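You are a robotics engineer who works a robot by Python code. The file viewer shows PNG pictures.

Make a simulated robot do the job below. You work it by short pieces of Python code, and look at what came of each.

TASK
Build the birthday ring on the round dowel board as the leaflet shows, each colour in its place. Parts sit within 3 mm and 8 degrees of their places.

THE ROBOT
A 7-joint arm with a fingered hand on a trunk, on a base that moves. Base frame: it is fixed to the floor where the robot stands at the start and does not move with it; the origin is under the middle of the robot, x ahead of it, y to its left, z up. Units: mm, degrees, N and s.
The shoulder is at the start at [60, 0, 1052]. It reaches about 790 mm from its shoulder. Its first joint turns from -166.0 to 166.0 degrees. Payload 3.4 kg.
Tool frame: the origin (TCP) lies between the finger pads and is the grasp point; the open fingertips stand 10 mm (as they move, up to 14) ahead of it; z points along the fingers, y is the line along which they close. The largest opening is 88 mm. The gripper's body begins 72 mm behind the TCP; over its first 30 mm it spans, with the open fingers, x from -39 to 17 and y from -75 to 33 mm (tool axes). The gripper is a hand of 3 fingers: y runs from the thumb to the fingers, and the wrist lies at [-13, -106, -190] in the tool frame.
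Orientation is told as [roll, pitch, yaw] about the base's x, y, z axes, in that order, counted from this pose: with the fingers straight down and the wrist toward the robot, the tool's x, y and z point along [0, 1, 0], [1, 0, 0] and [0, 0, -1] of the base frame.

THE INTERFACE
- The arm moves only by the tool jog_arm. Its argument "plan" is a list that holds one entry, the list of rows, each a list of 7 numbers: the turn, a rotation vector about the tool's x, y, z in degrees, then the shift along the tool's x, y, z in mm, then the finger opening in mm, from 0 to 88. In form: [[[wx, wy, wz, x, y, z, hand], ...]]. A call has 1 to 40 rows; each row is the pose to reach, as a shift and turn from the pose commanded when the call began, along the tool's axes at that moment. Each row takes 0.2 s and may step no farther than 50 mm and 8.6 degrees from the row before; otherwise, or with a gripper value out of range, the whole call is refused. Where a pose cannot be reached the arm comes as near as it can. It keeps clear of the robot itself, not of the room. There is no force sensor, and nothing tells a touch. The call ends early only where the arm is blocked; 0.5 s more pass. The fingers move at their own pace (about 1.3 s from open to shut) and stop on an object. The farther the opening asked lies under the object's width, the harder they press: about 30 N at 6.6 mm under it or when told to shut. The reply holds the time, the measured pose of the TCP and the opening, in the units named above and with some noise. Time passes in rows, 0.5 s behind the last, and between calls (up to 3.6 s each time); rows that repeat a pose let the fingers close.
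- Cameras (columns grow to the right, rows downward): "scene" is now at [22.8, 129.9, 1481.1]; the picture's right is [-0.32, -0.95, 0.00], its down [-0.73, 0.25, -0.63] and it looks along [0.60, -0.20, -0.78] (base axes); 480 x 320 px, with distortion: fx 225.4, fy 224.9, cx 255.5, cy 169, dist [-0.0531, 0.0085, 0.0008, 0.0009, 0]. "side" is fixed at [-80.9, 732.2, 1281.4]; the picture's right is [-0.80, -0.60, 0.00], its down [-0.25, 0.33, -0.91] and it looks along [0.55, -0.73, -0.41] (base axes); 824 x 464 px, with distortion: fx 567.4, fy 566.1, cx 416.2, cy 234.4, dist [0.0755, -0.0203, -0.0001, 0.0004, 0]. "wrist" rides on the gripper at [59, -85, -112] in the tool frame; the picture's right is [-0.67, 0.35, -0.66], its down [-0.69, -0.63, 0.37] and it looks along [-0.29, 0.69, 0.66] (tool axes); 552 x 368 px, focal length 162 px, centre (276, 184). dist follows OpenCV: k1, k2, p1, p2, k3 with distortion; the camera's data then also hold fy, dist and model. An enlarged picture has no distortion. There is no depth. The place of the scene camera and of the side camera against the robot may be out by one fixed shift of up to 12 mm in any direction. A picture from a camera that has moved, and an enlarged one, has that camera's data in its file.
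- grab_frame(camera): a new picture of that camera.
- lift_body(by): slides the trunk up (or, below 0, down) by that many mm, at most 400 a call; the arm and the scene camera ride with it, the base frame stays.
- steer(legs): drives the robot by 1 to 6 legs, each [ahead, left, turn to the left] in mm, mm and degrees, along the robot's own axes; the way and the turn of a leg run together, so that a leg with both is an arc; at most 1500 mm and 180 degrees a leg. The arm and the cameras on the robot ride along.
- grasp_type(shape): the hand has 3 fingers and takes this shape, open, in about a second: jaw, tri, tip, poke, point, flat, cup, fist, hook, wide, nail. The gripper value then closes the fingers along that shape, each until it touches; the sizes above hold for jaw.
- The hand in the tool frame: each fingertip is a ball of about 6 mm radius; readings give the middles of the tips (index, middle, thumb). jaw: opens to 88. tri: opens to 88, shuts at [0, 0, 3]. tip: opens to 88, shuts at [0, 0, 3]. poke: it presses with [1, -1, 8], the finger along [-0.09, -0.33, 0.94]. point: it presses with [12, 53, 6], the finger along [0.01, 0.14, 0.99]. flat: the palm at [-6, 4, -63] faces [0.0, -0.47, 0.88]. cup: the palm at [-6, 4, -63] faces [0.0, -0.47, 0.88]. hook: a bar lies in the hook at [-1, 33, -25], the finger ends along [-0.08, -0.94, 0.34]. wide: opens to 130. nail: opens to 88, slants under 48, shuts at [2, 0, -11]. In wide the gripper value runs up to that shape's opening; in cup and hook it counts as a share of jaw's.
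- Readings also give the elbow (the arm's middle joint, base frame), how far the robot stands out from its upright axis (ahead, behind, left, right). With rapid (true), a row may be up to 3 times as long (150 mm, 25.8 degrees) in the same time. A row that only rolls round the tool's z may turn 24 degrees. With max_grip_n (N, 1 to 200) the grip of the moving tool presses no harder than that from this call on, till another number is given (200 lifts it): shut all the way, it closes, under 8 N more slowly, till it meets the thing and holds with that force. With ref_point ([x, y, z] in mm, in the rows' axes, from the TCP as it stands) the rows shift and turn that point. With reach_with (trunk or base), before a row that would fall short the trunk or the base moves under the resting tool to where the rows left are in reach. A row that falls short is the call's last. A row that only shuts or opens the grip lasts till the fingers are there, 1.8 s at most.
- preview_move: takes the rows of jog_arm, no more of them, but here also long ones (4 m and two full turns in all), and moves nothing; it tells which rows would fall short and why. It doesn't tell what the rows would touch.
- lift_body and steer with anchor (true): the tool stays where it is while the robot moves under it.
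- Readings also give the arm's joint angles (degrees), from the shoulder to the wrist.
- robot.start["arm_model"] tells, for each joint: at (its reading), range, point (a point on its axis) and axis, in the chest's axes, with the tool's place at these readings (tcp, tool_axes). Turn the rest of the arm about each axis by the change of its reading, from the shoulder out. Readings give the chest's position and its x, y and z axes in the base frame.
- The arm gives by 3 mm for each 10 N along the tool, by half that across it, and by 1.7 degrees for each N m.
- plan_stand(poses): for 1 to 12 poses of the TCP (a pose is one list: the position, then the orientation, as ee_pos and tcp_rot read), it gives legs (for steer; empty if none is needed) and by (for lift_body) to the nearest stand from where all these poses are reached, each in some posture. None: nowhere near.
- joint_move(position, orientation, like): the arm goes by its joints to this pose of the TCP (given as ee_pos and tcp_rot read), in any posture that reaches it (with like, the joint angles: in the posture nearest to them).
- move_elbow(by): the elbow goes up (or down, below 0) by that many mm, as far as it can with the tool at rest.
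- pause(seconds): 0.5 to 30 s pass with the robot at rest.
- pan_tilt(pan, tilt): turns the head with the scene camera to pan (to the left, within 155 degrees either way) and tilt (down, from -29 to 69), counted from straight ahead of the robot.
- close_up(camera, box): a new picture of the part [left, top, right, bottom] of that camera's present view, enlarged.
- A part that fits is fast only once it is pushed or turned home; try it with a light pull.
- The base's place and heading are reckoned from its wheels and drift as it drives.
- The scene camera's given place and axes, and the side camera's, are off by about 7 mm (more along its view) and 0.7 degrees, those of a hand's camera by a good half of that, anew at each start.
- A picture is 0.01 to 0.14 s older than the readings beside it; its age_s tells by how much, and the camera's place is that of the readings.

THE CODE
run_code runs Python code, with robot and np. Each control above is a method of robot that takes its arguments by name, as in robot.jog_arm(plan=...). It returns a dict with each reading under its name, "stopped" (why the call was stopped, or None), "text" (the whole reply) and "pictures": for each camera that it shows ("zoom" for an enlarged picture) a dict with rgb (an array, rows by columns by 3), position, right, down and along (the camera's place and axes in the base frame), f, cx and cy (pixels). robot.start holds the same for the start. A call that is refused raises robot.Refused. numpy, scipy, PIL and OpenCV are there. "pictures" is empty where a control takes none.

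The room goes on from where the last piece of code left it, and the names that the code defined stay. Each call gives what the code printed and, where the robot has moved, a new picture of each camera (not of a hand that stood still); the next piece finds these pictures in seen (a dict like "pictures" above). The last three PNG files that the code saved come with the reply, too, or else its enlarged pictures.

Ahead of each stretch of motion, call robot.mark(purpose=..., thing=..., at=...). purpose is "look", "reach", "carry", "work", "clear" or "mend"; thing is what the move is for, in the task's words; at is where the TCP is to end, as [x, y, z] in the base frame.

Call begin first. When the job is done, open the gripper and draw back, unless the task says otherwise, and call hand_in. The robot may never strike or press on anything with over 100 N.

Request:
begin()

```text
The code runs in /workdir/runs/start0.
t: 0.0
ee_pos: [225.8, -221.2, 1078.7]
tcp_rot: [-0.1, 0.0, -0.1]
opening: 87.4
shape: jaw
fingertips: [[5.7, 49.0, 2.0], [-9.3, 49.6, 3.0], [0.8, -49.6, 1.3]]
joint angles: [38.4, -26.8, -28.4, 125.8, 23.4, 63.9, -73.7]
elbow: [-20.9, 42.8, 1297.8]
trunk travel left (down, up): [-525.0, 65.0]
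robot x, y, heading: [0.4, -1.9, 0.0]
stands out: [289.0, 245.0, 239.0, 278.0]
chest position: [-1.6, -0.6, 1052.2]
chest axes: [[1.0, 0.0, 0.0009], [0.0, 1.0, -0.0003], [-0.0009, 0.0003, 1.0]]
head pan, tilt: [-18.8, 50.9]
at 0 s; pictures: scene, wrist, side
```

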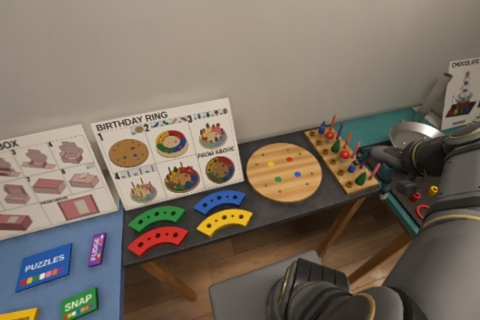

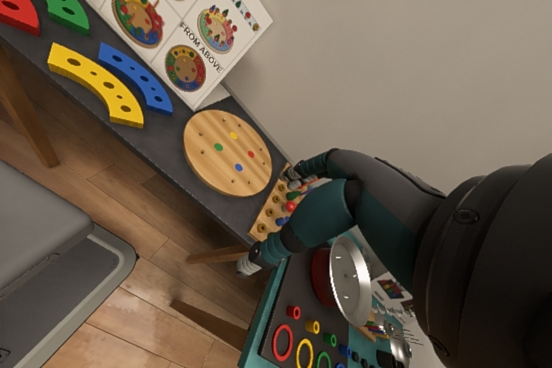

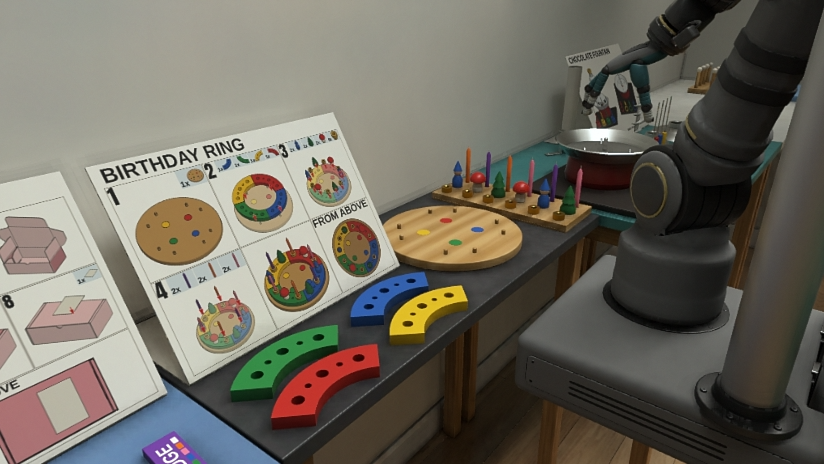

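```python
from PIL import Image
import json
print(robot.start.keys())
for k,v in robot.start.items():
    if k not in('pictures',): print(k, v)
for c,p in robot.start['pictures'].items():
    print(c,{k:v for k,v in p.items() if k!='rgb'}, p['rgb'].shape)
def save(p,name):
    Image.fromarray(p['rgb'] if isinstance(p,dict) else p).save(name)
r=robot.close_up(camera='side',box=[85,105,405,385]); z=r['pictures']['zoom']; save(z,'a.png'); print({k:v for k,v in z.items() if k!='rgb'}, z['rgb'].shape)
r=robot.close_up(camera='scene',box=[85,90,250,215]); z=r['pictures']['zoom']; save(z,'b.png')
r=robot.close_up(camera='side',box=[420,130,600,250]); z=r['pictures']['zoom']; save(z,'c.png')
```

```text
dict_keys(['stopped', 'text', 't', 'ee_pos', 'tcp_rot', 'opening', 'shape', 'fingertips', 'joint angles', 'elbow', 'trunk travel left (down, up)', 'robot x, y, heading', 'stands out', 'chest position', 'chest axes', 'head pan, tilt', 'pictures', 'arm_model'])
stopped None
text t: 0.0
ee_pos: [225.8, -221.2, 1078.7]
tcp_rot: [-0.1, 0.0, -0.1]
opening: 87.4
shape: jaw
fingertips: [[5.7, 49.0, 2.0], [-9.3, 49.6, 3.0], [0.8, -49.6, 1.3]]
joint angles: [38.4, -26.8, -28.4, 125.8, 23.4, 63.9, -73.7]
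elbow: [-20.9, 42.8, 1297.8]
trunk travel left (down, up): [-525.0, 65.0]
robot x, y, heading: [0.4, -1.9, 0.0]
stands out: [289.0, 245.0, 239.0, 278.0]
chest position: [-1.6, -0.6, 1052.2]
chest axes: [[1.0, 0.0, 0.0009], [0.0, 1.0, -0.0003], [-0.0009, 0.0003, 1.0]]
head pan, tilt: [-18.8, 50.9]
t 0.0
ee_pos [225.8, -221.2, 1078.7]
tcp_rot [-0.1, 0.0, -0.1]
opening 87.4
shape jaw
fingertips [[5.7, 49.0, 2.0], [-9.3, 49.6, 3.0], [0.8, -49.6, 1.3]]
joint angles [38.4, -26.8, -28.4, 125.8, 23.4, 63.9, -73.7]
elbow [-20.9, 42.8, 1297.8]
trunk travel left (down, up) [-525.0, 65.0]
robot x, y, heading [0.4, -1.9, 0.0]
stands out [289.0, 245.0, 239.0, 278.0]
chest position [-1.6, -0.6, 1052.2]
chest axes [[1.0, 0.0, 0.0009], [0.0, 1.0, -0.0003], [-0.0009, 0.0003, 1.0]]
head pan, tilt [-18.8, 50.9]
arm_model {'at': [38.41, -26.83, -28.41, 125.75, 23.42, 63.93, -73.65], 'range': [[-164.0, 164.0], [-84.0, 118.0], [-147.0, 147.0], [2.0, 147.0], [-164.0, 164.0], [-115.0, 115.0], [-172.0, 172.0]], 'point': [[60.8, -0.3, -153.2], [61.0, -0.3, 0.3], [33.4, 21.5, 70.0], [-19.9, 43.1, 246.3], [23.0, -52.0, 259.2], [121.3, -234.1, 217.0], [163.4, -234.1, 161.0]], 'axis': [[-0.0009, 0.0003, -1.0], [0.6212, 0.7836, -0.0003], [-0.3529, 0.2801, 0.8927], [0.8793, 0.4255, 0.2141], [0.4658, -0.862, -0.1998], [0.7673, 0.281, 0.5765], [0.6007, 0.0, -0.7995]], 'slides': [False, False, False, False, False, False, False], 'tcp': [227.0, -221.4, 27.1], 'tool_axes': [[0.0004, 1.0, 0.0003], [1.0, -0.0004, -0.0015], [-0.0015, 0.0003, -1.0]]}
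scene {'position': array([  22.8,  129.9, 1481.1]), 'right': array([-0.3218, -0.9468,  0.    ]), 'down': array([-0.7341,  0.2495, -0.6315]), 'along': array([ 0.5979, -0.2032, -0.7754]), 'f': 225.4, 'cx': 255.5, 'cy': 169.0, 'fy': 224.9, 'dist': array([-0.0531,  0.0085,  0.0008,  0.0009,  0.    ]), 'model': 'radial', 'age_s': 0.054} (320, 480, 3)
wrist {'position': array([ 139.4, -161.8, 1190.7]), 'right': array([ 0.3483, -0.6708,  0.6547]), 'down': array([-0.6301, -0.6847, -0.3663]), 'along': array([ 0.694 , -0.2849, -0.6611]), 'f': 161.6, 'cx': 276.0, 'cy': 184.0, 'age_s': 0.049} (368, 552, 3)
side {'position': array([ -80.9,  732.2, 1281.4]), 'right': array([-0.8004, -0.5995,  0.    ]), 'down': array([-0.2467,  0.3294, -0.9114]), 'along': array([ 0.5464, -0.7295, -0.4115]), 'f': 567.4, 'cx': 416.2, 'cy': 234.4, 'fy': 566.1, 'dist': array([ 0.0755, -0.0203, -0.0001,  0.0004,  0.    ]), 'model': 'radial', 'age_s': 0.034} (464, 824, 3)
{'position': array([ -80.9,  732.2, 1281.4]), 'right': array([-0.8004, -0.5995,  0.    ]), 'down': array([-0.2467,  0.3294, -0.9114]), 'along': array([ 0.5464, -0.7295, -0.4115]), 'f': 934.3, 'cx': 686.2, 'cy': 212.5, 'age_s': 0.034} (460, 824, 3)
at 0 s; pictures: a.png, b.png, c.png
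```

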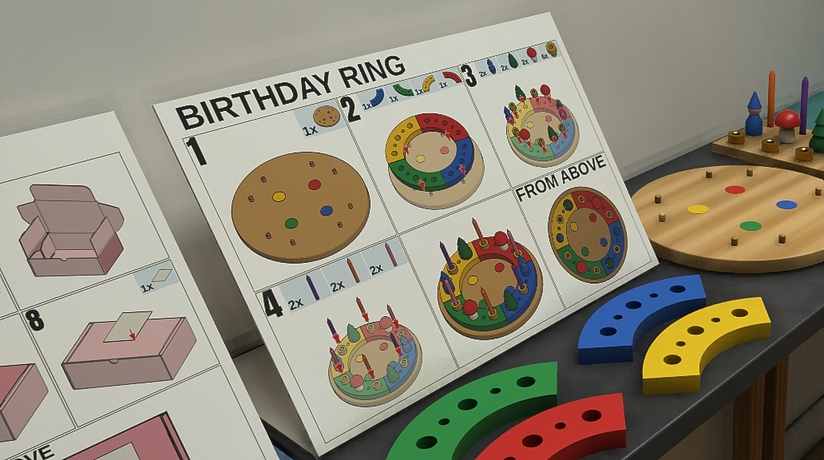

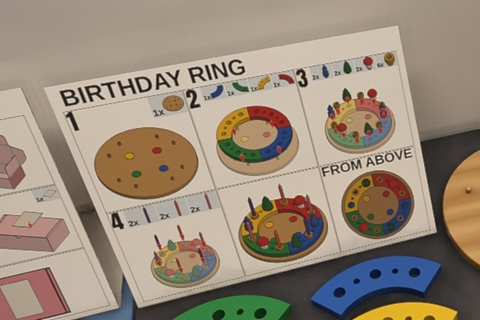

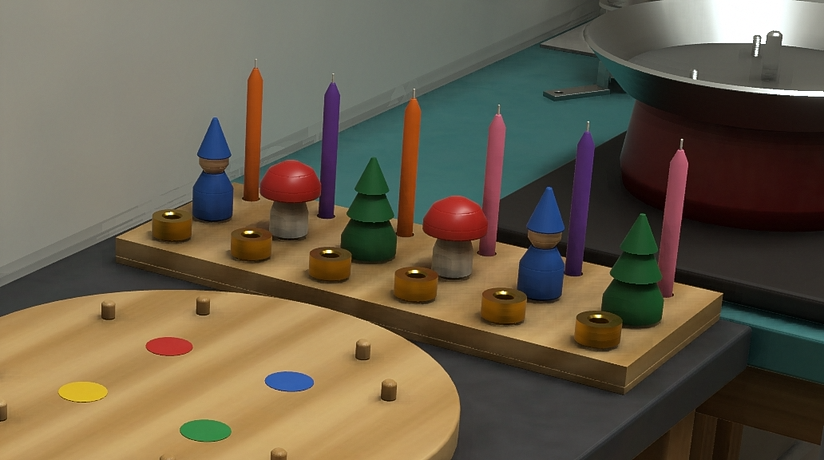

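```python
def zoom(cam,box,name=None):
    r=robot.close_up(camera=cam,box=[float(b) for b in box]); z=r['pictures']['zoom']
    if name: save(z,name)
    return z
zoom('side',[200,135,310,235],'a.png')
zoom('side',[275,125,385,215],'b.png')
zoom('side',[310,195,400,285],'c.png')
```

```text
at 0 s; pictures: a.png, b.png, c.png
```

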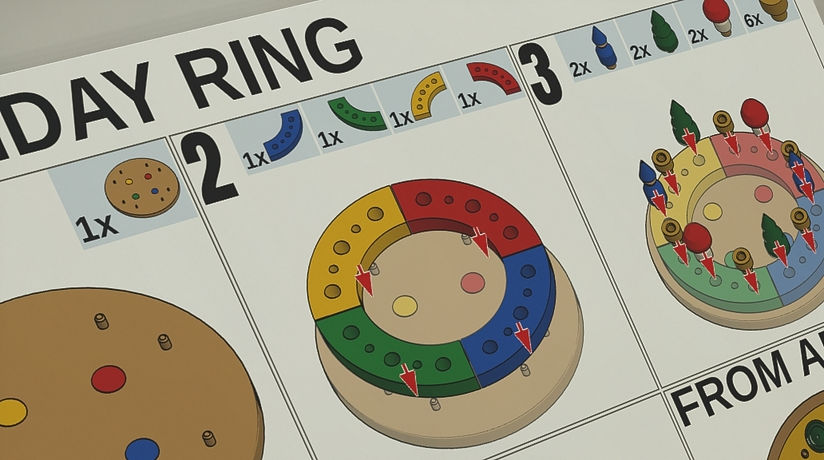

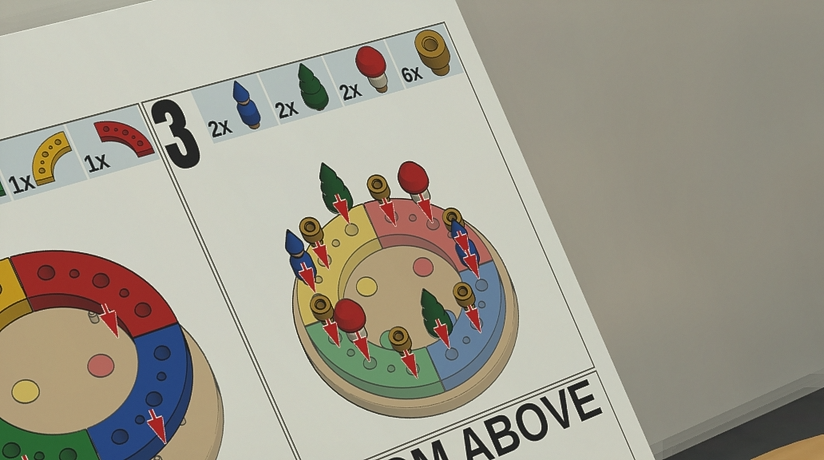

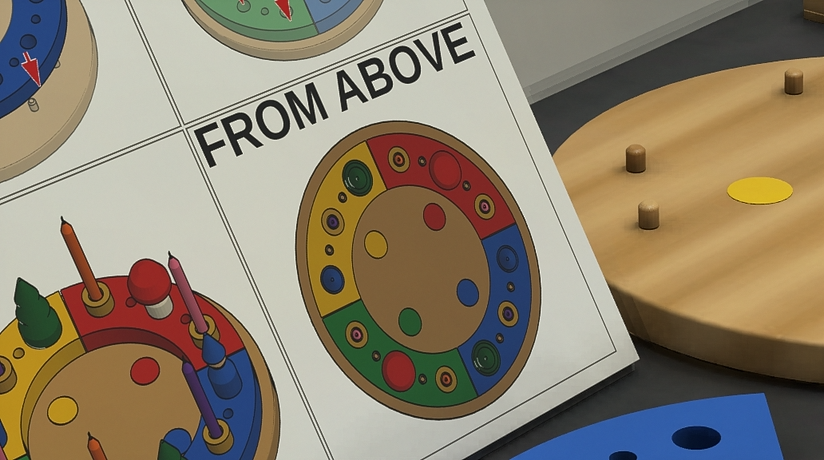

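```python
zoom('side',[150,245,270,365],'a.png')
zoom('side',[245,230,345,320],'b.png')
zoom('side',[105,165,235,275],'c.png')
```

```text
at 0 s; pictures: a.png, b.png, c.png
```

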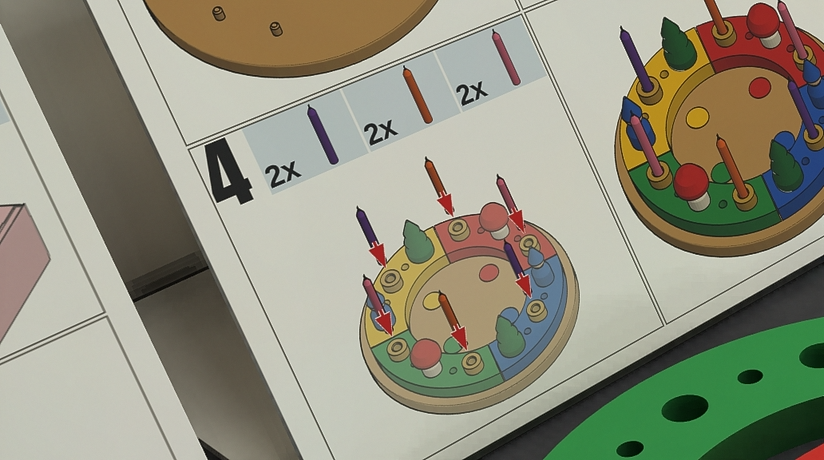

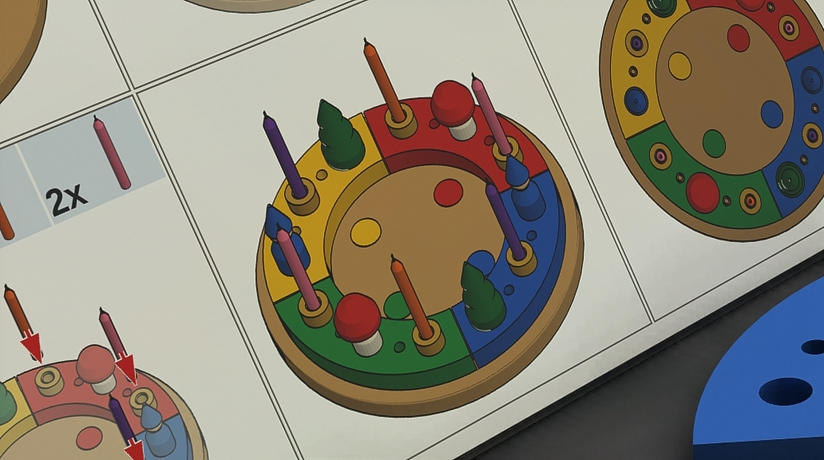

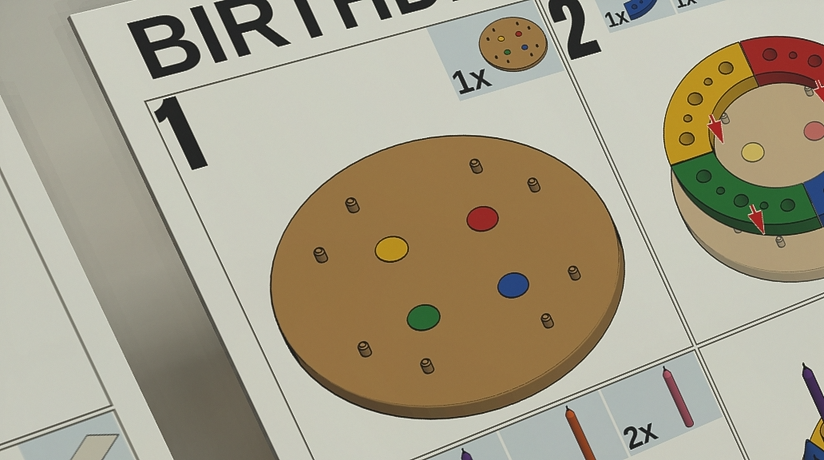

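```python
Z={}
Z['side_board']=zoom('side',[378,195,528,280],'a.png')
Z['scene_board']=zoom('scene',[235,135,335,210],'b.png')
Z['wrist_board']=zoom('wrist',[170,105,290,200],'c.png')
for k,z in Z.items(): print(k,{a:v for a,v in z.items() if a!='rgb'},z['rgb'].shape)
```

```text
side_board {'position': array([ -80.9,  732.2, 1281.4]), 'right': array([-0.8004, -0.5995,  0.    ]), 'down': array([-0.2467,  0.3294, -0.9114]), 'along': array([ 0.5464, -0.7295, -0.4115]), 'f': 3065.3, 'cx': 214.0, 'cy': 213.2, 'age_s': 0.034} (460, 824, 3)
scene_board {'position': array([  22.8,  129.9, 1481.1]), 'right': array([-0.3218, -0.9468,  0.    ]), 'down': array([-0.7341,  0.2495, -0.6315]), 'along': array([ 0.5979, -0.2032, -0.7754]), 'f': 952.6, 'cx': 114.1, 'cy': 144.9, 'age_s': 0.054} (320, 480, 3)
wrist_board {'position': array([ 139.4, -161.8, 1190.7]), 'right': array([ 0.3483, -0.6708,  0.6547]), 'down': array([-0.6301, -0.6847, -0.3663]), 'along': array([ 0.694 , -0.2849, -0.6611]), 'f': 626.1, 'cx': 454.2, 'cy': 306.0, 'age_s': 0.049} (368, 552, 3)
at 0 s; pictures: a.png, b.png, c.png
```

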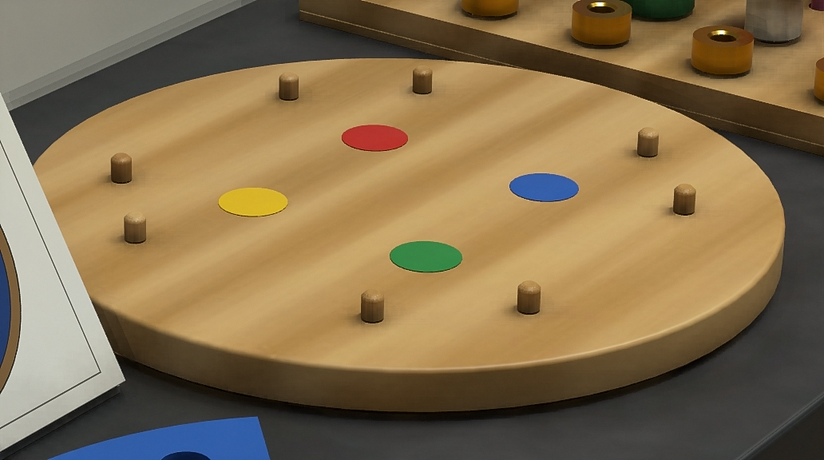

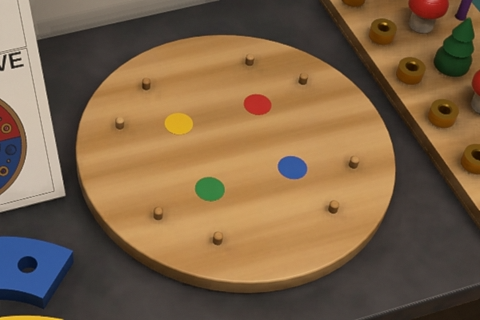

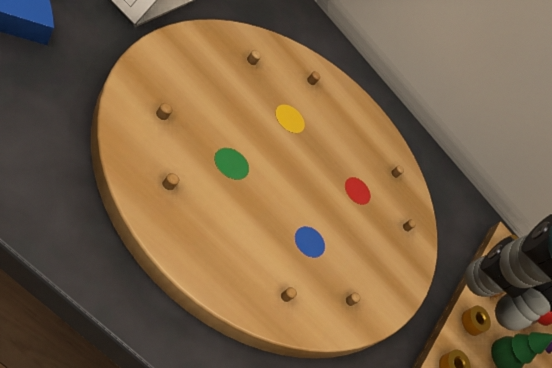

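```python
Z['side_arcs']=zoom('side',[220,265,480,435],'a.png')
Z['scene_arcs']=zoom('scene',[120,180,260,262],'b.png')
Z['wrist_arcs']=zoom('wrist',[0,0,190,135],'c.png')
```

```text
at 0 s; pictures: a.png, b.png, c.png
```

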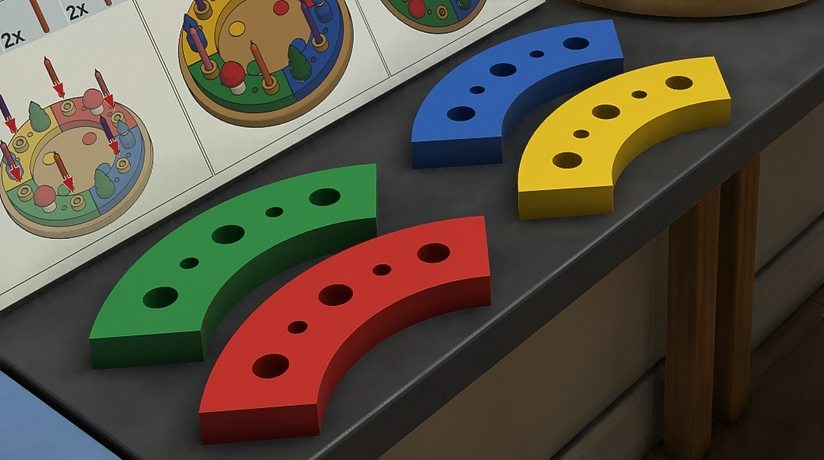

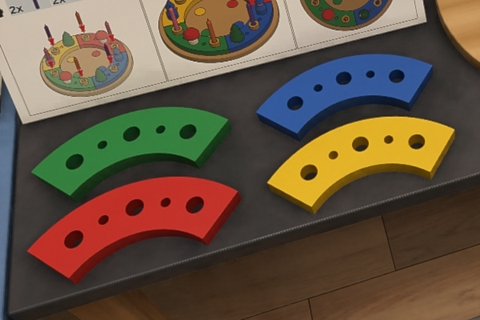

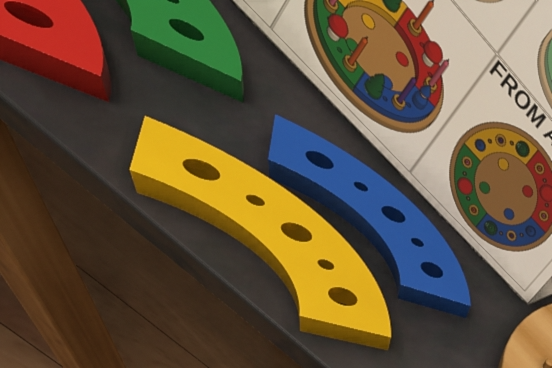

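```python
Z['side_tray']=zoom('side',[428,140,598,240],'a.png')
Z['scene_tray']=zoom('scene',[290,110,400,205],'b.png')
Z['wrist_tray']=zoom('wrist',[230,150,350,250],'c.png')
```

```text
at 0 s; pictures: a.png, b.png, c.png
```

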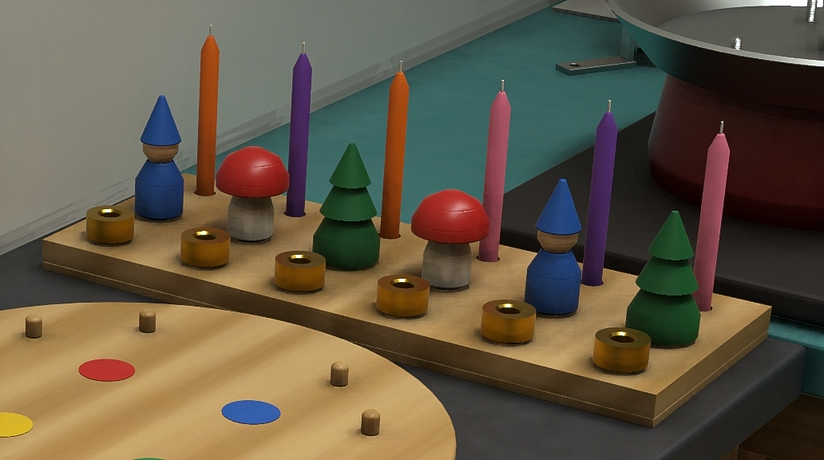

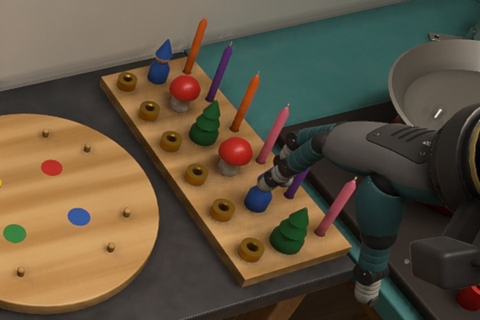

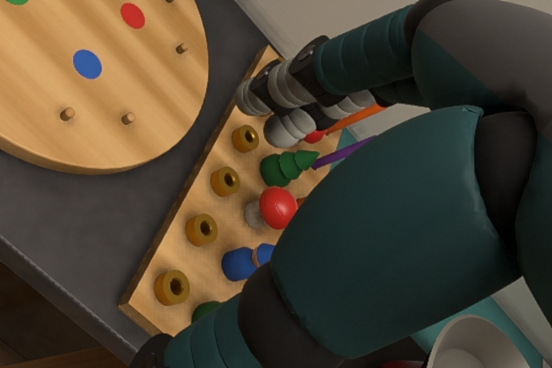

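```python
import cv2
from scipy.optimize import least_squares
from scipy.spatial.transform import Rotation as Rot
from scipy import ndimage as ndi
def camR(p):
    M=np.array([p['right'],p['down'],p['along']],float)
    U,S,Vt=np.linalg.svd(M); return U@Vt
def ray(p,uv):
    d=np.array([(uv[0]-p['cx'])/p['f'],(uv[1]-p['cy'])/p['f'],1.0])@camR(p)
    return np.array(p['position'],float),d/np.linalg.norm(d)
def proj(p,X):
    X=np.asarray(X,float); c=(X-p['position'])@camR(p).T
    return np.stack([p['cx']+p['f']*c[...,0]/c[...,2],p['cy']+p['f']*c[...,1]/c[...,2]],-1)
def onz(p,uv,z):
    o,d=ray(p,uv); return o+d*(z-o[2])/d[2]
def tri(obs):
    A=np.zeros((3,3));b=np.zeros(3)
    for p,uv in obs:
        o,d=ray(p,uv); M=np.eye(3)-np.outer(d,d); A+=M;b+=M@o
    X=np.linalg.solve(A,b)
    return X,[round(float(np.linalg.norm(np.cross(X-ray(p,uv)[0],ray(p,uv)[1]))),1) for p,uv in obs]
def blob(p,uv,tol=40):
    im=p['rgb'].astype(float); u,v=int(round(uv[0])),int(round(uv[1]))
    c=im[v-1:v+2,u-1:u+2].reshape(-1,3).mean(0)
    m=np.linalg.norm(im-c,axis=2)<tol
    l,n=ndi.label(m); mm=ndi.binary_fill_holes(l==l[v,u])
    ys,xs=np.nonzero(mm); return np.array([xs.mean(),ys.mean()]),mm.sum()
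np.set_printoptions(precision=1,suppress=True,linewidth=160)
dots={'y':[(253,202),(178,123),(290,118)],'r':[(374,137),(257,104),(357,190)],'b':[(544,187),(292,167),(310,241)],'g':[(426,256),(209,188),(231,163)]}
ks=['side_board','scene_board','wrist_board']
for c,l in dots.items():
    o=[(Z[k],blob(Z[k],uv,35)[0]) for k,uv in zip(ks,l)]
    print(c,[a[1] for a in o],tri(o),tri(o[:2])[0],tri(o[1:])[0],tri([o[0],o[2]])[0])
print(tri([(Z['side_arcs'],(605,112)),(Z['scene_arcs'],(360,144)),(Z['wrist_arcs'],(296,232))]))
print(tri([(Z['side_arcs'],(503,70)),(Z['scene_arcs'],(344,79)),(Z['wrist_arcs'],(393,214))]))
print(tri([(Z['side_arcs'],(336,295)),(Z['scene_arcs'],(134,207))]))
print(tri([(Z['side_arcs'],(228,234)),(Z['scene_arcs'],(131,134))]))
print(tri([(Z['side_tray'],(110,212)),(Z['scene_tray'],(127,79))]))
print(tri([(Z['side_tray'],(622,336)),(Z['scene_tray'],(251,247)),(Z['wrist_tray'],(176,287))]))
print(tri([(Z['side_tray'],(211,27)),(Z['scene_tray'],(205,17))]))
print(tri([(Z['side_tray'],(722,122)),(Z['scene_tray'],(357,177))]))
```

```text
y [array([252.6, 201.1]), array([178.4, 123.2]), array([289.8, 118.3])] (array([ 538.6, -111. ,  818.3]), [6.2, 3.3, 5.8]) [ 534.5 -108.   818.5] [ 545.  -110.7  815.9] [ 538.4 -113.1  818.3]
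r [array([374.5, 137.1]), array([257.1, 104.2]), array([357.1, 190.6])] (array([ 536.5, -188.9,  818.3]), [6.1, 3.6, 5.7]) [ 532.2 -185.3  818.8] [ 543.7 -189.6  814.9] [ 536.3 -191.2  818.3]
b [array([543.7, 186.9]), array([292.1, 167.1]), array([309.4, 241.5])] (array([ 459.5, -188.4,  817. ]), [6.2, 3.7, 5.5]) [ 455.1 -184.5  818.1] [ 467.6 -189.5  811.4] [ 459.2 -190.7  817.1]
g [array([425.7, 256. ]), array([209.5, 188.7]), array([231.3, 163.2])] (array([ 461.2, -110. ,  817.1]), [6.1, 3.4, 5.5]) [ 456.9 -106.7  818.1] [ 468.2 -109.8  812.8] [ 460.9 -112.2  817.3]
(array([375.9, 115.8, 815.2]), [5.5, 1.8, 4.7])
(array([453.5, 113.8, 816.1]), [5.8, 1.7, 5.8])
(array([377.5, 327.3, 815.5]), [3.6, 3.6])
(array([455.3, 325.7, 815.8]), [3.2, 3.2])
(array([ 632. , -335.7,  831.3]), [3.7, 3.7])
(array([ 354.5, -343.7,  827.1]), [6.0, 4.9, 5.4])
(array([ 629.1, -424.6,  910.3]), [3.3, 3.3])
(array([ 350.7, -433.3,  907.9]), [4.2, 4.2])
at 0 s; pictures: none, as the robot has not moved
```

```python
for i in range(4):
    r=robot.grab_frame(camera='wrist'); print({k:v for k,v in r.items() if k not in('pictures','text')}); p=r['pictures']['wrist']; print(p['position'],np.round(p['along'],4).tolist())
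print(r['text'])
Z['side_hand']=zoom('side',[560,0,740,130],'a.png')
Z['scene_hand']=zoom('scene',[340,120,460,210],'b.png')
Z['wrist_hand']=zoom('wrist',[220,130,400,290],'c.png')
S=robot.start['pictures']['scene']
for uv in [(380,195),(418,235),(123,265),(380,190),(310,135),(210,285),(320,250),(125,205)]:
    print(uv,onz(S,uv,800))
```

```text
{'stopped': None, 'taken': ''}
[ 139.4 -161.8 1190.7] [0.694, -0.2849, -0.6611]
{'stopped': None, 'taken': ''}
[ 139.4 -161.8 1190.7] [0.694, -0.2849, -0.6611]
{'stopped': None, 'taken': ''}
[ 139.4 -161.8 1190.7] [0.694, -0.2849, -0.6611]
{'stopped': None, 'taken': ''}
[ 139.4 -161.8 1190.7] [0.694, -0.2849, -0.6611]
taken
(380, 195) [ 292.2 -430.1  800. ]
(418, 235) [ 129.9 -446.5  800. ]
(123, 265) [332.2 429.7 800. ]
(380, 190) [ 310. -444.  800.]
(310, 135) [ 654.5 -340.6  800. ]
(210, 285) [199.2 201.9 800. ]
(320, 250) [ 187.2 -131.4  800. ]
(125, 205) [541.2 429.  800. ]
at 0 s; pictures: a.png, b.png, c.png
```

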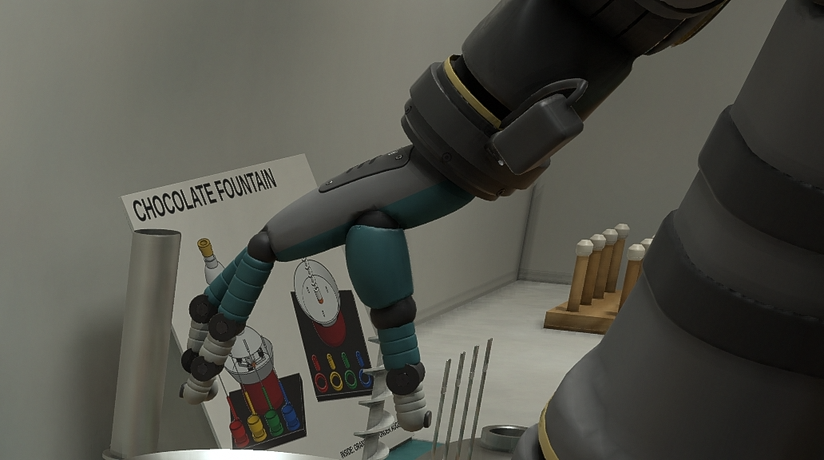

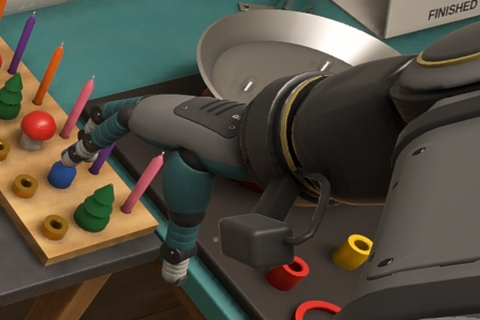

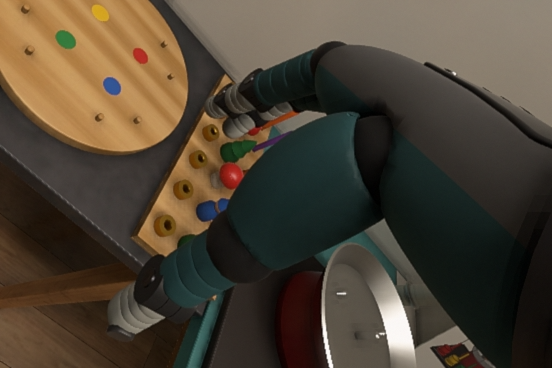

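```python
lib = r'''
import numpy as np, cv2
from PIL import Image
from scipy.optimize import least_squares
from scipy.spatial.transform import Rotation as Rot
from scipy import ndimage as ndi
rad=np.radians
def camR(p):
    M=np.array([p['right'],p['down'],p['along']],float)
    U,S,Vt=np.linalg.svd(M); return U@Vt
def corr(p,c):
    "camera with a correction c=(t mm, r deg) in its own axes"
    R=camR(p); q=dict(p); q['position']=np.array(p['position'],float)+np.asarray(c[:3])@R
    R2=Rot.from_rotvec(rad(c[3:6])).as_matrix().T@R
    q['right'],q['down'],q['along']=R2; q['R']=R2; return q
def gR(p): return p['R'] if 'R' in p else camR(p)
def proj(p,X):
    X=np.asarray(X,float); c=(X-p['position'])@gR(p).T
    return np.stack([p['cx']+p['f']*c[...,0]/c[...,2],p['cy']+p['f']*c[...,1]/c[...,2]],-1)
def ray(p,uv):
    d=np.array([(uv[0]-p['cx'])/p['f'],(uv[1]-p['cy'])/p['f'],1.0])@gR(p)
    return np.array(p['position'],float),d/np.linalg.norm(d)
def onz(p,uv,z):
    o,d=ray(p,uv); return o+d*(z-o[2])/d[2]
def circ(c,r,n=32,a0=0,a1=360):
    a=rad(np.linspace(a0,a1,n,endpoint=(a1-a0)<360))
    return np.stack([c[0]+r*np.cos(a),c[1]+r*np.sin(a),np.full(n,float(c[2]))],1)
def line(a,b,n=10,m=0.12):
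    t=np.linspace(m,1-m,n)[:,None]; return np.asarray(a,float)*(1-t)+np.asarray(b,float)*t
def pol(c,r,a,z): return np.array([c[0]+r*np.cos(rad(a)),c[1]+r*np.sin(rad(a)),z])
def normals(uv):
    t=np.gradient(uv,axis=0); t/=np.linalg.norm(t,axis=1)[:,None]+1e-9
    return np.stack([-t[:,1],t[:,0]],1)
def find_edges(p,uv,w=4,thr=6,n=None):
    if '_f' not in p: p['_f']=cv2.GaussianBlur(p['rgb'].astype(np.float32),(0,0),0.7)
    im=p['_f']; H,W=im.shape[:2]
    if n is None: n=normals(uv)
    s=np.arange(-w-1,w+1.01,0.25); tt=np.stack([n[:,1],-n[:,0]],1)
    prof=0
    for k in (-1,0,1):
        P=uv[:,None,:]+s[None,:,None]*n[:,None,:]+0.7*k*tt[:,None,:]
        prof=prof+np.stack([ndi.map_coordinates(im[...,c],[P[...,1],P[...,0]],order=1,mode='nearest') for c in range(3)],-1)/3
    g=np.linalg.norm(prof[:,4:]-prof[:,:-4],axis=2); sg=s[2:-2]
    i=g.argmax(1); gm=g.max(1); off=np.zeros(len(uv))
    for k in range(len(uv)):
        a=b=i[k]
        while a>0 and g[k,a-1]>0.6*gm[k]: a-=1
        while b<len(sg)-1 and g[k,b+1]>0.6*gm[k]: b+=1
        wv=g[k,a:b+1]-0.6*gm[k]+1e-6; off[k]=(wv*sg[a:b+1]).sum()/wv.sum()
    ok=(gm>thr)&(np.abs(off)<w)&(uv[:,0]>w+2)&(uv[:,0]<W-w-3)&(uv[:,1]>w+2)&(uv[:,1]<H-w-3)
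    return uv+off[:,None]*n,n,ok
class Params:
    def __init__(s): s.v={}; s.prior={}
    def add(s,k,v,sig=None,mu=None):
        s.v[k]=np.atleast_1d(np.array(v,float))
        if sig is not None: s.prior[k]=(s.v[k].copy() if mu is None else np.array(mu,float),np.array(sig,float))
    def solve(s,keys,fun,loss='soft_l1',fs=1.0,nfev=30):
        sz=[len(s.v[k]) for k in keys]
        def un(x):
            d=dict(s.v); i=0
            for k,n in zip(keys,sz): d[k]=x[i:i+n]; i+=n
            return d
        def f(x):
            d=un(x); r=fun(d)
            if loss!='linear':
                r=np.sign(r)*fs*np.sqrt(np.log1p((r/fs)**2)) if loss=='cauchy' else np.sign(r)*fs*np.sqrt(2*(np.sqrt(1+(r/fs)**2)-1))
            return np.concatenate([r]+[(d[k]-s.prior[k][0])/s.prior[k][1] for k in keys if k in s.prior])
        x0=np.concatenate([s.v[k] for k in keys])
        def jac(x):
            f0=f(x); J=np.empty((len(f0),len(x)))
            for i in range(len(x)):
                y=x.copy(); y[i]+=1e-4; J[:,i]=(f(y)-f0)/1e-4
            return J
        r=least_squares(f,x0,jac=jac,max_nfev=nfev,x_scale='jac')
        s.v=un(r.x.copy())
        try:
            sd=np.sqrt(np.diag(np.linalg.inv(r.jac.T@r.jac))); i=0; s.sd={}
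            for k,n in zip(keys,sz): s.sd[k]=sd[i:i+n]; i+=n
        except Exception: s.sd={}
        return fun(s.v)
def draw(p,curves,name,scale=2,col=(0,255,255),pts=None):
    im=cv2.resize(p['rgb'],None,fx=scale,fy=scale,interpolation=cv2.INTER_CUBIC).copy()
    for c in curves:
        uv=(proj(p,np.atleast_2d(c))+0.5)*scale-0.5
        for u in uv:
            if np.all(np.abs(u)<1e4): cv2.circle(im,(int(u[0]*16),int(u[1]*16)),16,col,-1,cv2.LINE_AA,4)
    if name: Image.fromarray(im).save(name)
    return im
'''
open('lib.py','w').write(lib); exec(lib)
P=Params()
P.add('side',np.zeros(6),[8,8,10,.6,.6,.6]); P.add('scene',np.zeros(6),[8,8,10,.6,.6,.6]); P.add('wrist',np.zeros(6),[2.5,2.5,3.5,.3,.3,.3])
P.add('board',[499,-149.6,817,44.4]) # x,y,top z,yellow direction
P.add('dims',[55,95,11.5,125]) # dot ring, hole ring, dot r, board r
P.add('arcz',[815.5])
P.add('arcdim',[73,117,6.7,4.2,44.8]) # ri,ro,big r,small r,half angle
for k,c in {'Y':(376,116),'B':(453,114),'R':(377,327),'G':(455,326)}.items(): P.add(k,[c[0]-95,c[1],0])
DIR={'Y':0,'R':-90,'B':-180,'G':90}
def dotpos(d,c): b=d['board']; return pol(b,d['dims'][0],b[3]+DIR[c],b[2])
def holepos(d,c,a): return pol(d[c],d['dims'][1],d[c][2]+a,d['arcz'][0])
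pts=[]
for c,l in dots.items():
    for k,uv in zip(ks,l): pts.append((k,lambda d,c=c:dotpos(d,c.upper()),blob(Z[k],uv,35)[0]))
H={'side_arcs':{'Y':[(567,160),(581,134),(605,112),(639,94),(679,82)],'B':[(461,114),(477,90),(503,70),(537,54),(576,43)],'R':[(270,366),(297,327),(336,295),(382,269),(433,253)],'G':[(160,297),(189,263),(228,234),(274,212),(324,197)]},
'scene_arcs':{'Y':[(308,172),(333,155),(360,144),(388,139),(417,142)],'B':[(295,103),(318,88),(344,79),(370,74),(396,76)],'R':[(74,239),(103,220),(134,207),(165,202),(195,204)],'G':[(75,161),(102,145),(131,134),(160,129),(188,131)]},
'wrist_arcs':{'Y':[(201,169),(255,200),(296,232),(326,264),(342,296)],'B':[(319,159),(361,186),(393,214),(417,242),(432,269)],'R':[None]*4+[(29,14)],'G':[None]*4+[(186,30)]}}
for k,h in H.items():
    for c,l in h.items():
        for a,uv in zip([30,15,0,-15,-30],l):
            if uv: pts.append((k,lambda d,c=c,a=a:holepos(d,c,a),np.array(uv,float)))
def V(d,k): return corr(Z[k],d[k.split('_')[0]])
def fpts(d):
    C={k:V(d,k) for k in set(p[0] for p in pts)}
    return np.concatenate([(proj(C[k],f(d))-uv)/0.5 for k,f,uv in pts])
P.prior['dims']=(P.v['dims'].copy(),np.array([20,20,5,10.]))
r=P.solve(['side','scene','wrist','board','dims','arcz','Y','B','R','G'],fpts)
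np.set_printoptions(precision=2,suppress=True,linewidth=160)
print(r.std()*.5)
for k in P.sd: print(k,P.v[k],P.sd[k])
```

```text
0.3096732596437694
side [ 0.94 -5.42 -3.96  0.04 -0.4  -0.1 ] [5.   4.19 7.93 0.1  0.23 0.13]
scene [ 7.74 -4.87 -4.89  0.07 -0.08 -0.19] [3.56 3.97 4.3  0.25 0.22 0.21]
wrist [-1.24 -0.25  1.21 -0.46  0.47 -0.36] [2.36 2.38 3.22 0.2  0.15 0.18]
board [ 506.02 -156.73  816.2    44.05] [5.27 3.08 5.18 0.25]
dims [ 55.99 107.13  11.5  125.  ] [ 0.58  1.08  5.   10.  ]
arcz [813.62] [5.1]
Y [273.29 111.67  -1.  ] [3.46 3.14 0.28]
B [352.6  110.25  -0.87] [3.95 3.23 0.3 ]
R [276.86 325.72  -0.92] [3.68 4.71 0.3 ]
G [356.31 324.61  -1.03] [4.14 4.78 0.32]
at 0 s; pictures: none, as the robot has not moved
```

```python
P.v['arcdim']=np.array([84.5,129.5,7,4.2,44.8]); P.v['dims'][3]=140; P.v['dims'][2]=11
def arc_curves(d,c,z=None):
    ri,ro,rb,rs,ha=d['arcdim']; a=d[c]; z=d['arcz'][0] if z is None else z
    cen=[a[0],a[1],z]
    cs=[circ(cen,ri,24,a[2]-41,a[2]+41),circ(cen,ro,30,a[2]-42,a[2]+42)]
    for s in (-1,1): cs.append(line(pol(cen,ri,a[2]+s*ha,z),pol(cen,ro,a[2]+s*ha,z),10))
    for an in (-30,-15,0,15,30): cs.append(circ(pol(cen,d['dims'][1],a[2]+an,z),rb if an%30==0 else rs,16))
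    return cs
def board_curves(d):
    b=d['board']
    return [circ(dotpos(d,c),d['dims'][2],24) for c in 'YRBG']+[circ(b,d['dims'][3],120)]
def dowelpos(d,c,s): b=d['board']; return pol(b,d['dims'][1],b[3]+DIR[c]+15*s,b[2])
d=P.v
draw(V(d,'side_arcs'),sum([arc_curves(d,c) for c in 'YBRG'],[]),'a.png')
draw(V(d,'side_board'),board_curves(d)+[circ(dowelpos(d,c,s),3.5,12) for c in 'YRBG' for s in(-1,1)],'b.png')
draw(V(d,'wrist_board'),board_curves(d)+[circ(dowelpos(d,c,s),3.5,12) for c in 'YRBG' for s in(-1,1)],'c.png')
```

```text
at 0 s; pictures: a.png, b.png, c.png
```

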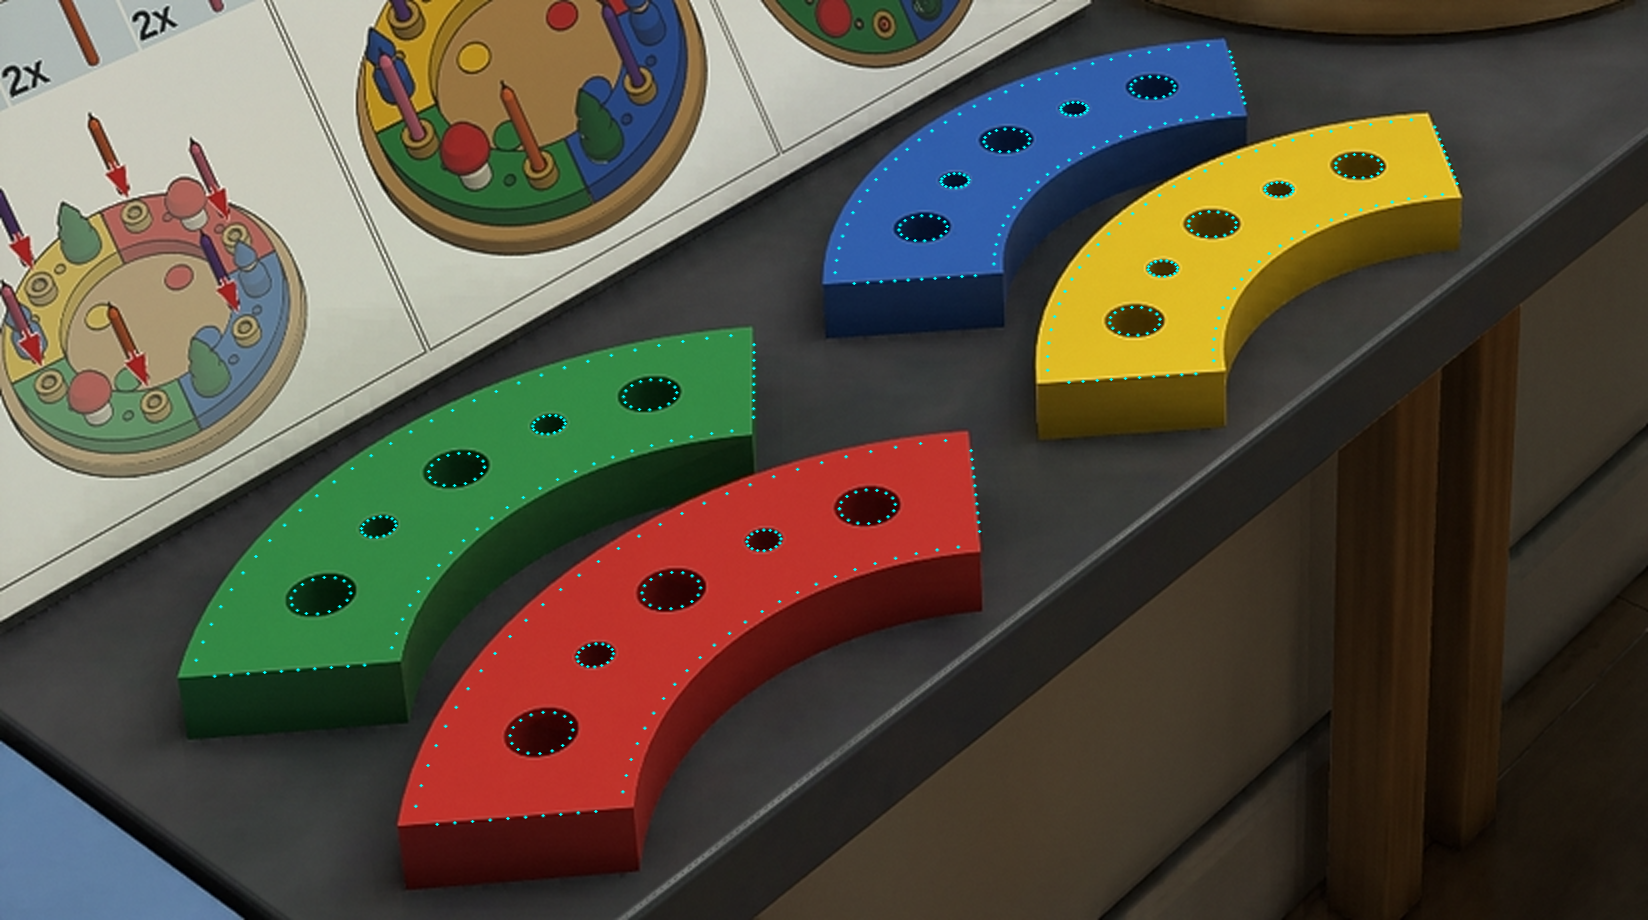

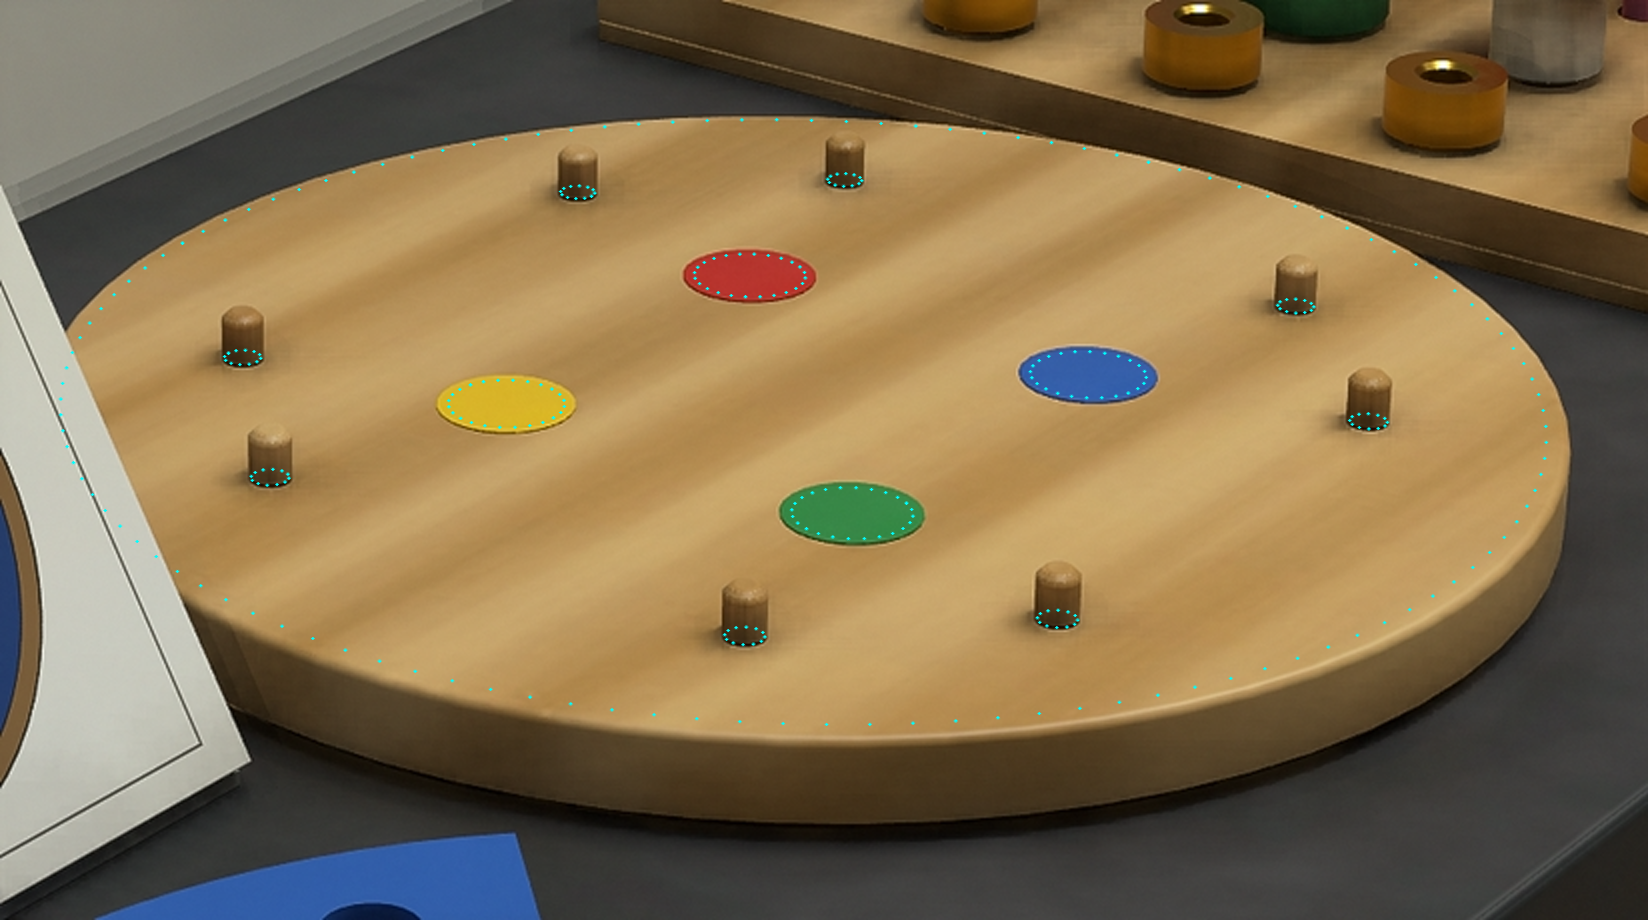

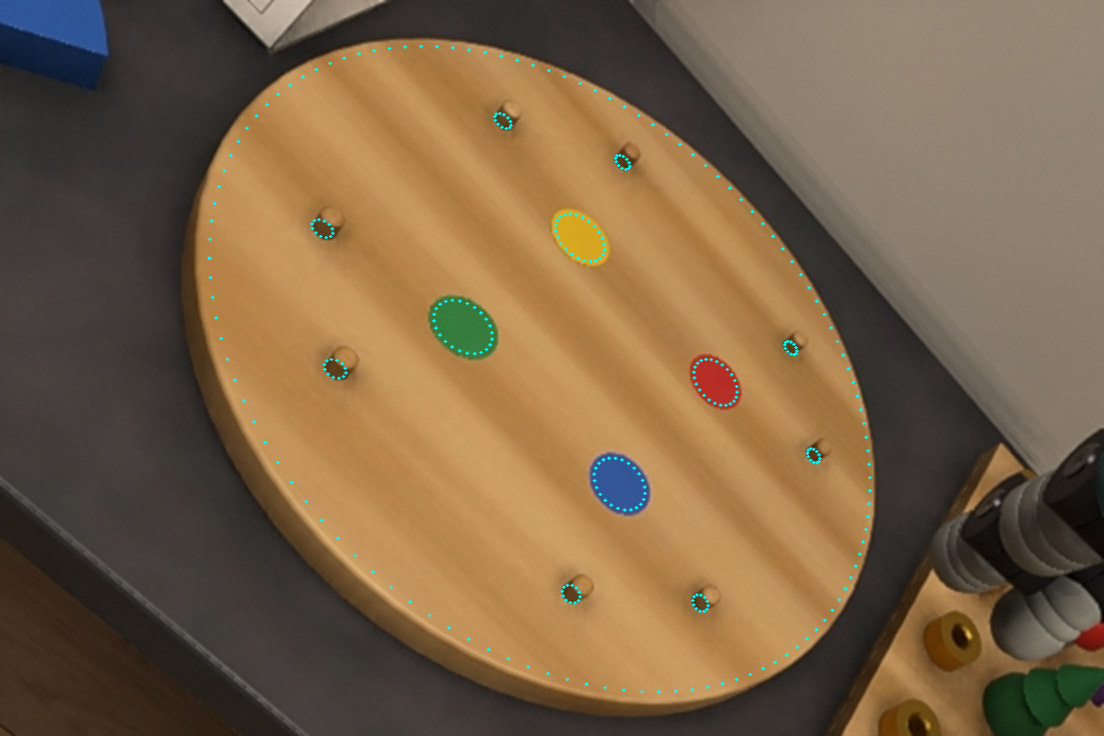

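```python
P.v['arcdim']=np.array([82.3,132,7.2,4.3,44.8]); P.v['dims'][3]=144.5; P.v['dims'][2]=13
P.add('dotz',[0.3],[0.2])
def dotpos(d,c): b=d['board']; return pol(b,d['dims'][0],b[3]+DIR[c],b[2]+d['dotz'][0])
def dot_curves(d): return [circ(dotpos(d,c),d['dims'][2],24) for c in 'YRBG']
def V(d,k):
    p=corr(Z[k],d[k.split('_')[0]])
    s=Z[k].get('shot')
    if s is not None and s in d: p=corr(p,d[s])
    return p
def collect(items,w=3,thr=8,d=None):
    # items: (view, fn(d)->list of curves, sigma px)
    d=P.v if d is None else d; out=[]
    for it in items:
        k,fn,sg=it[:3]; p=V(d,k); E=[];N=[];OK=[]
        for c in fn(d):
            e,n,ok=find_edges(Z[k],proj(p,c),w,thr)
            cc=(c-p['position'])@p['along']; ok&=cc>20
            if len(it)>3: ok&=it[3](e)
            E.append(e);N.append(n);OK.append(ok)
        ok=np.concatenate(OK); out.append((k,fn,sg,np.concatenate(E)[ok],np.concatenate(N)[ok],ok))
    return out
def eres(d,obs,split=False):
    C={}; r=[]; F={}
    for k,fn,sg,e,n,ok in obs:
        if k not in C: C[k]=V(d,k)
        if fn not in F: F[fn]=np.concatenate(fn(d))
        r.append(((proj(C[k],F[fn][ok])-e)*n).sum(1)/sg)
    return r if split else np.concatenate(r)
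def report(obs):
    for o,r in zip(obs,eres(P.v,obs,True)):
        if len(r): print(o[0],len(r),'med|r| px %.2f'%(np.median(np.abs(r))*o[2]),'inl %.2f'%np.mean(np.abs(r*o[2])<1))
allarcs=lambda d:sum([arc_curves(d,c) for c in 'YBRG'],[])
items0=[(k,allarcs,0.6) for k in('side_arcs','scene_arcs','wrist_arcs')]+[(k,dot_curves,0.6) for k in ks]
keys=['side','scene','wrist','board','dims','arcz','arcdim','Y','B','R','G']
for w in (3,2):
    obs0=collect(items0,w); P.solve(keys,lambda d:eres(d,obs0),loss='cauchy',nfev=12)
report(obs0)
for k in P.sd: print(k,P.v[k],P.sd[k])
z=zoom('side',[425,225,480,262],'a.png'); Z['side_dow']=z
z=zoom('side',[270,370,340,432],'b.png'); Z['side_red']=z
d=P.v
print('arc corners',[onz(V(d,'side_arcs'),uv,d['arcz'][0]) for uv in [(199,413),(317,404)]])
p=V(d,'side_arcs')
for zz in (14,16,18,20): print(zz,proj(p,onz(p,(199,413),d['arcz'][0])-[0,0,zz]))
```

```text
side_arcs 616 med|r| px 0.08 inl 1.00
scene_arcs 616 med|r| px 0.08 inl 1.00
wrist_arcs 377 med|r| px 0.09 inl 1.00
side_board 96 med|r| px 0.27 inl 0.92
scene_board 96 med|r| px 0.09 inl 1.00
wrist_board 96 med|r| px 0.12 inl 1.00
side [ 0.3  -4.25 -2.91  0.04 -0.31 -0.05] [4.84 3.63 7.77 0.03 0.2  0.09]
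scene [ 6.88 -3.93 -4.2   0.09  0.09 -0.13] [2.89 2.63 4.26 0.09 0.15 0.17]
wrist [-1.06 -0.23  0.9  -0.72  0.48 -0.34] [2.34 2.37 3.21 0.15 0.09 0.15]
board [ 505.97 -158.61  814.06   43.91] [4.85 2.93 4.89 0.22]
dims [ 56.03 107.09  13.16 125.  ] [ 0.56  1.05  0.13 10.  ]
arcz [812.17] [4.9]
arcdim [ 81.46 132.66   8.15   4.46  44.75] [0.8  1.31 0.08 0.05 0.03]
Y [273.44 110.77  -1.05] [3.23 3.08 0.22]
B [352.91 109.38  -1.05] [3.68 3.16 0.22]
R [277.33 324.95  -1.04] [3.47 4.66 0.22]
G [356.84 323.52  -1.04] [3.89 4.71 0.23]
arc corners [array([372.69, 416.48, 812.17]), array([335.71, 381.52, 812.17])]
14 [202.35 437.82]
16 [202.82 441.34]
18 [203.3  444.84]
20 [203.77 448.34]
at 0 s; pictures: a.png, b.png
```

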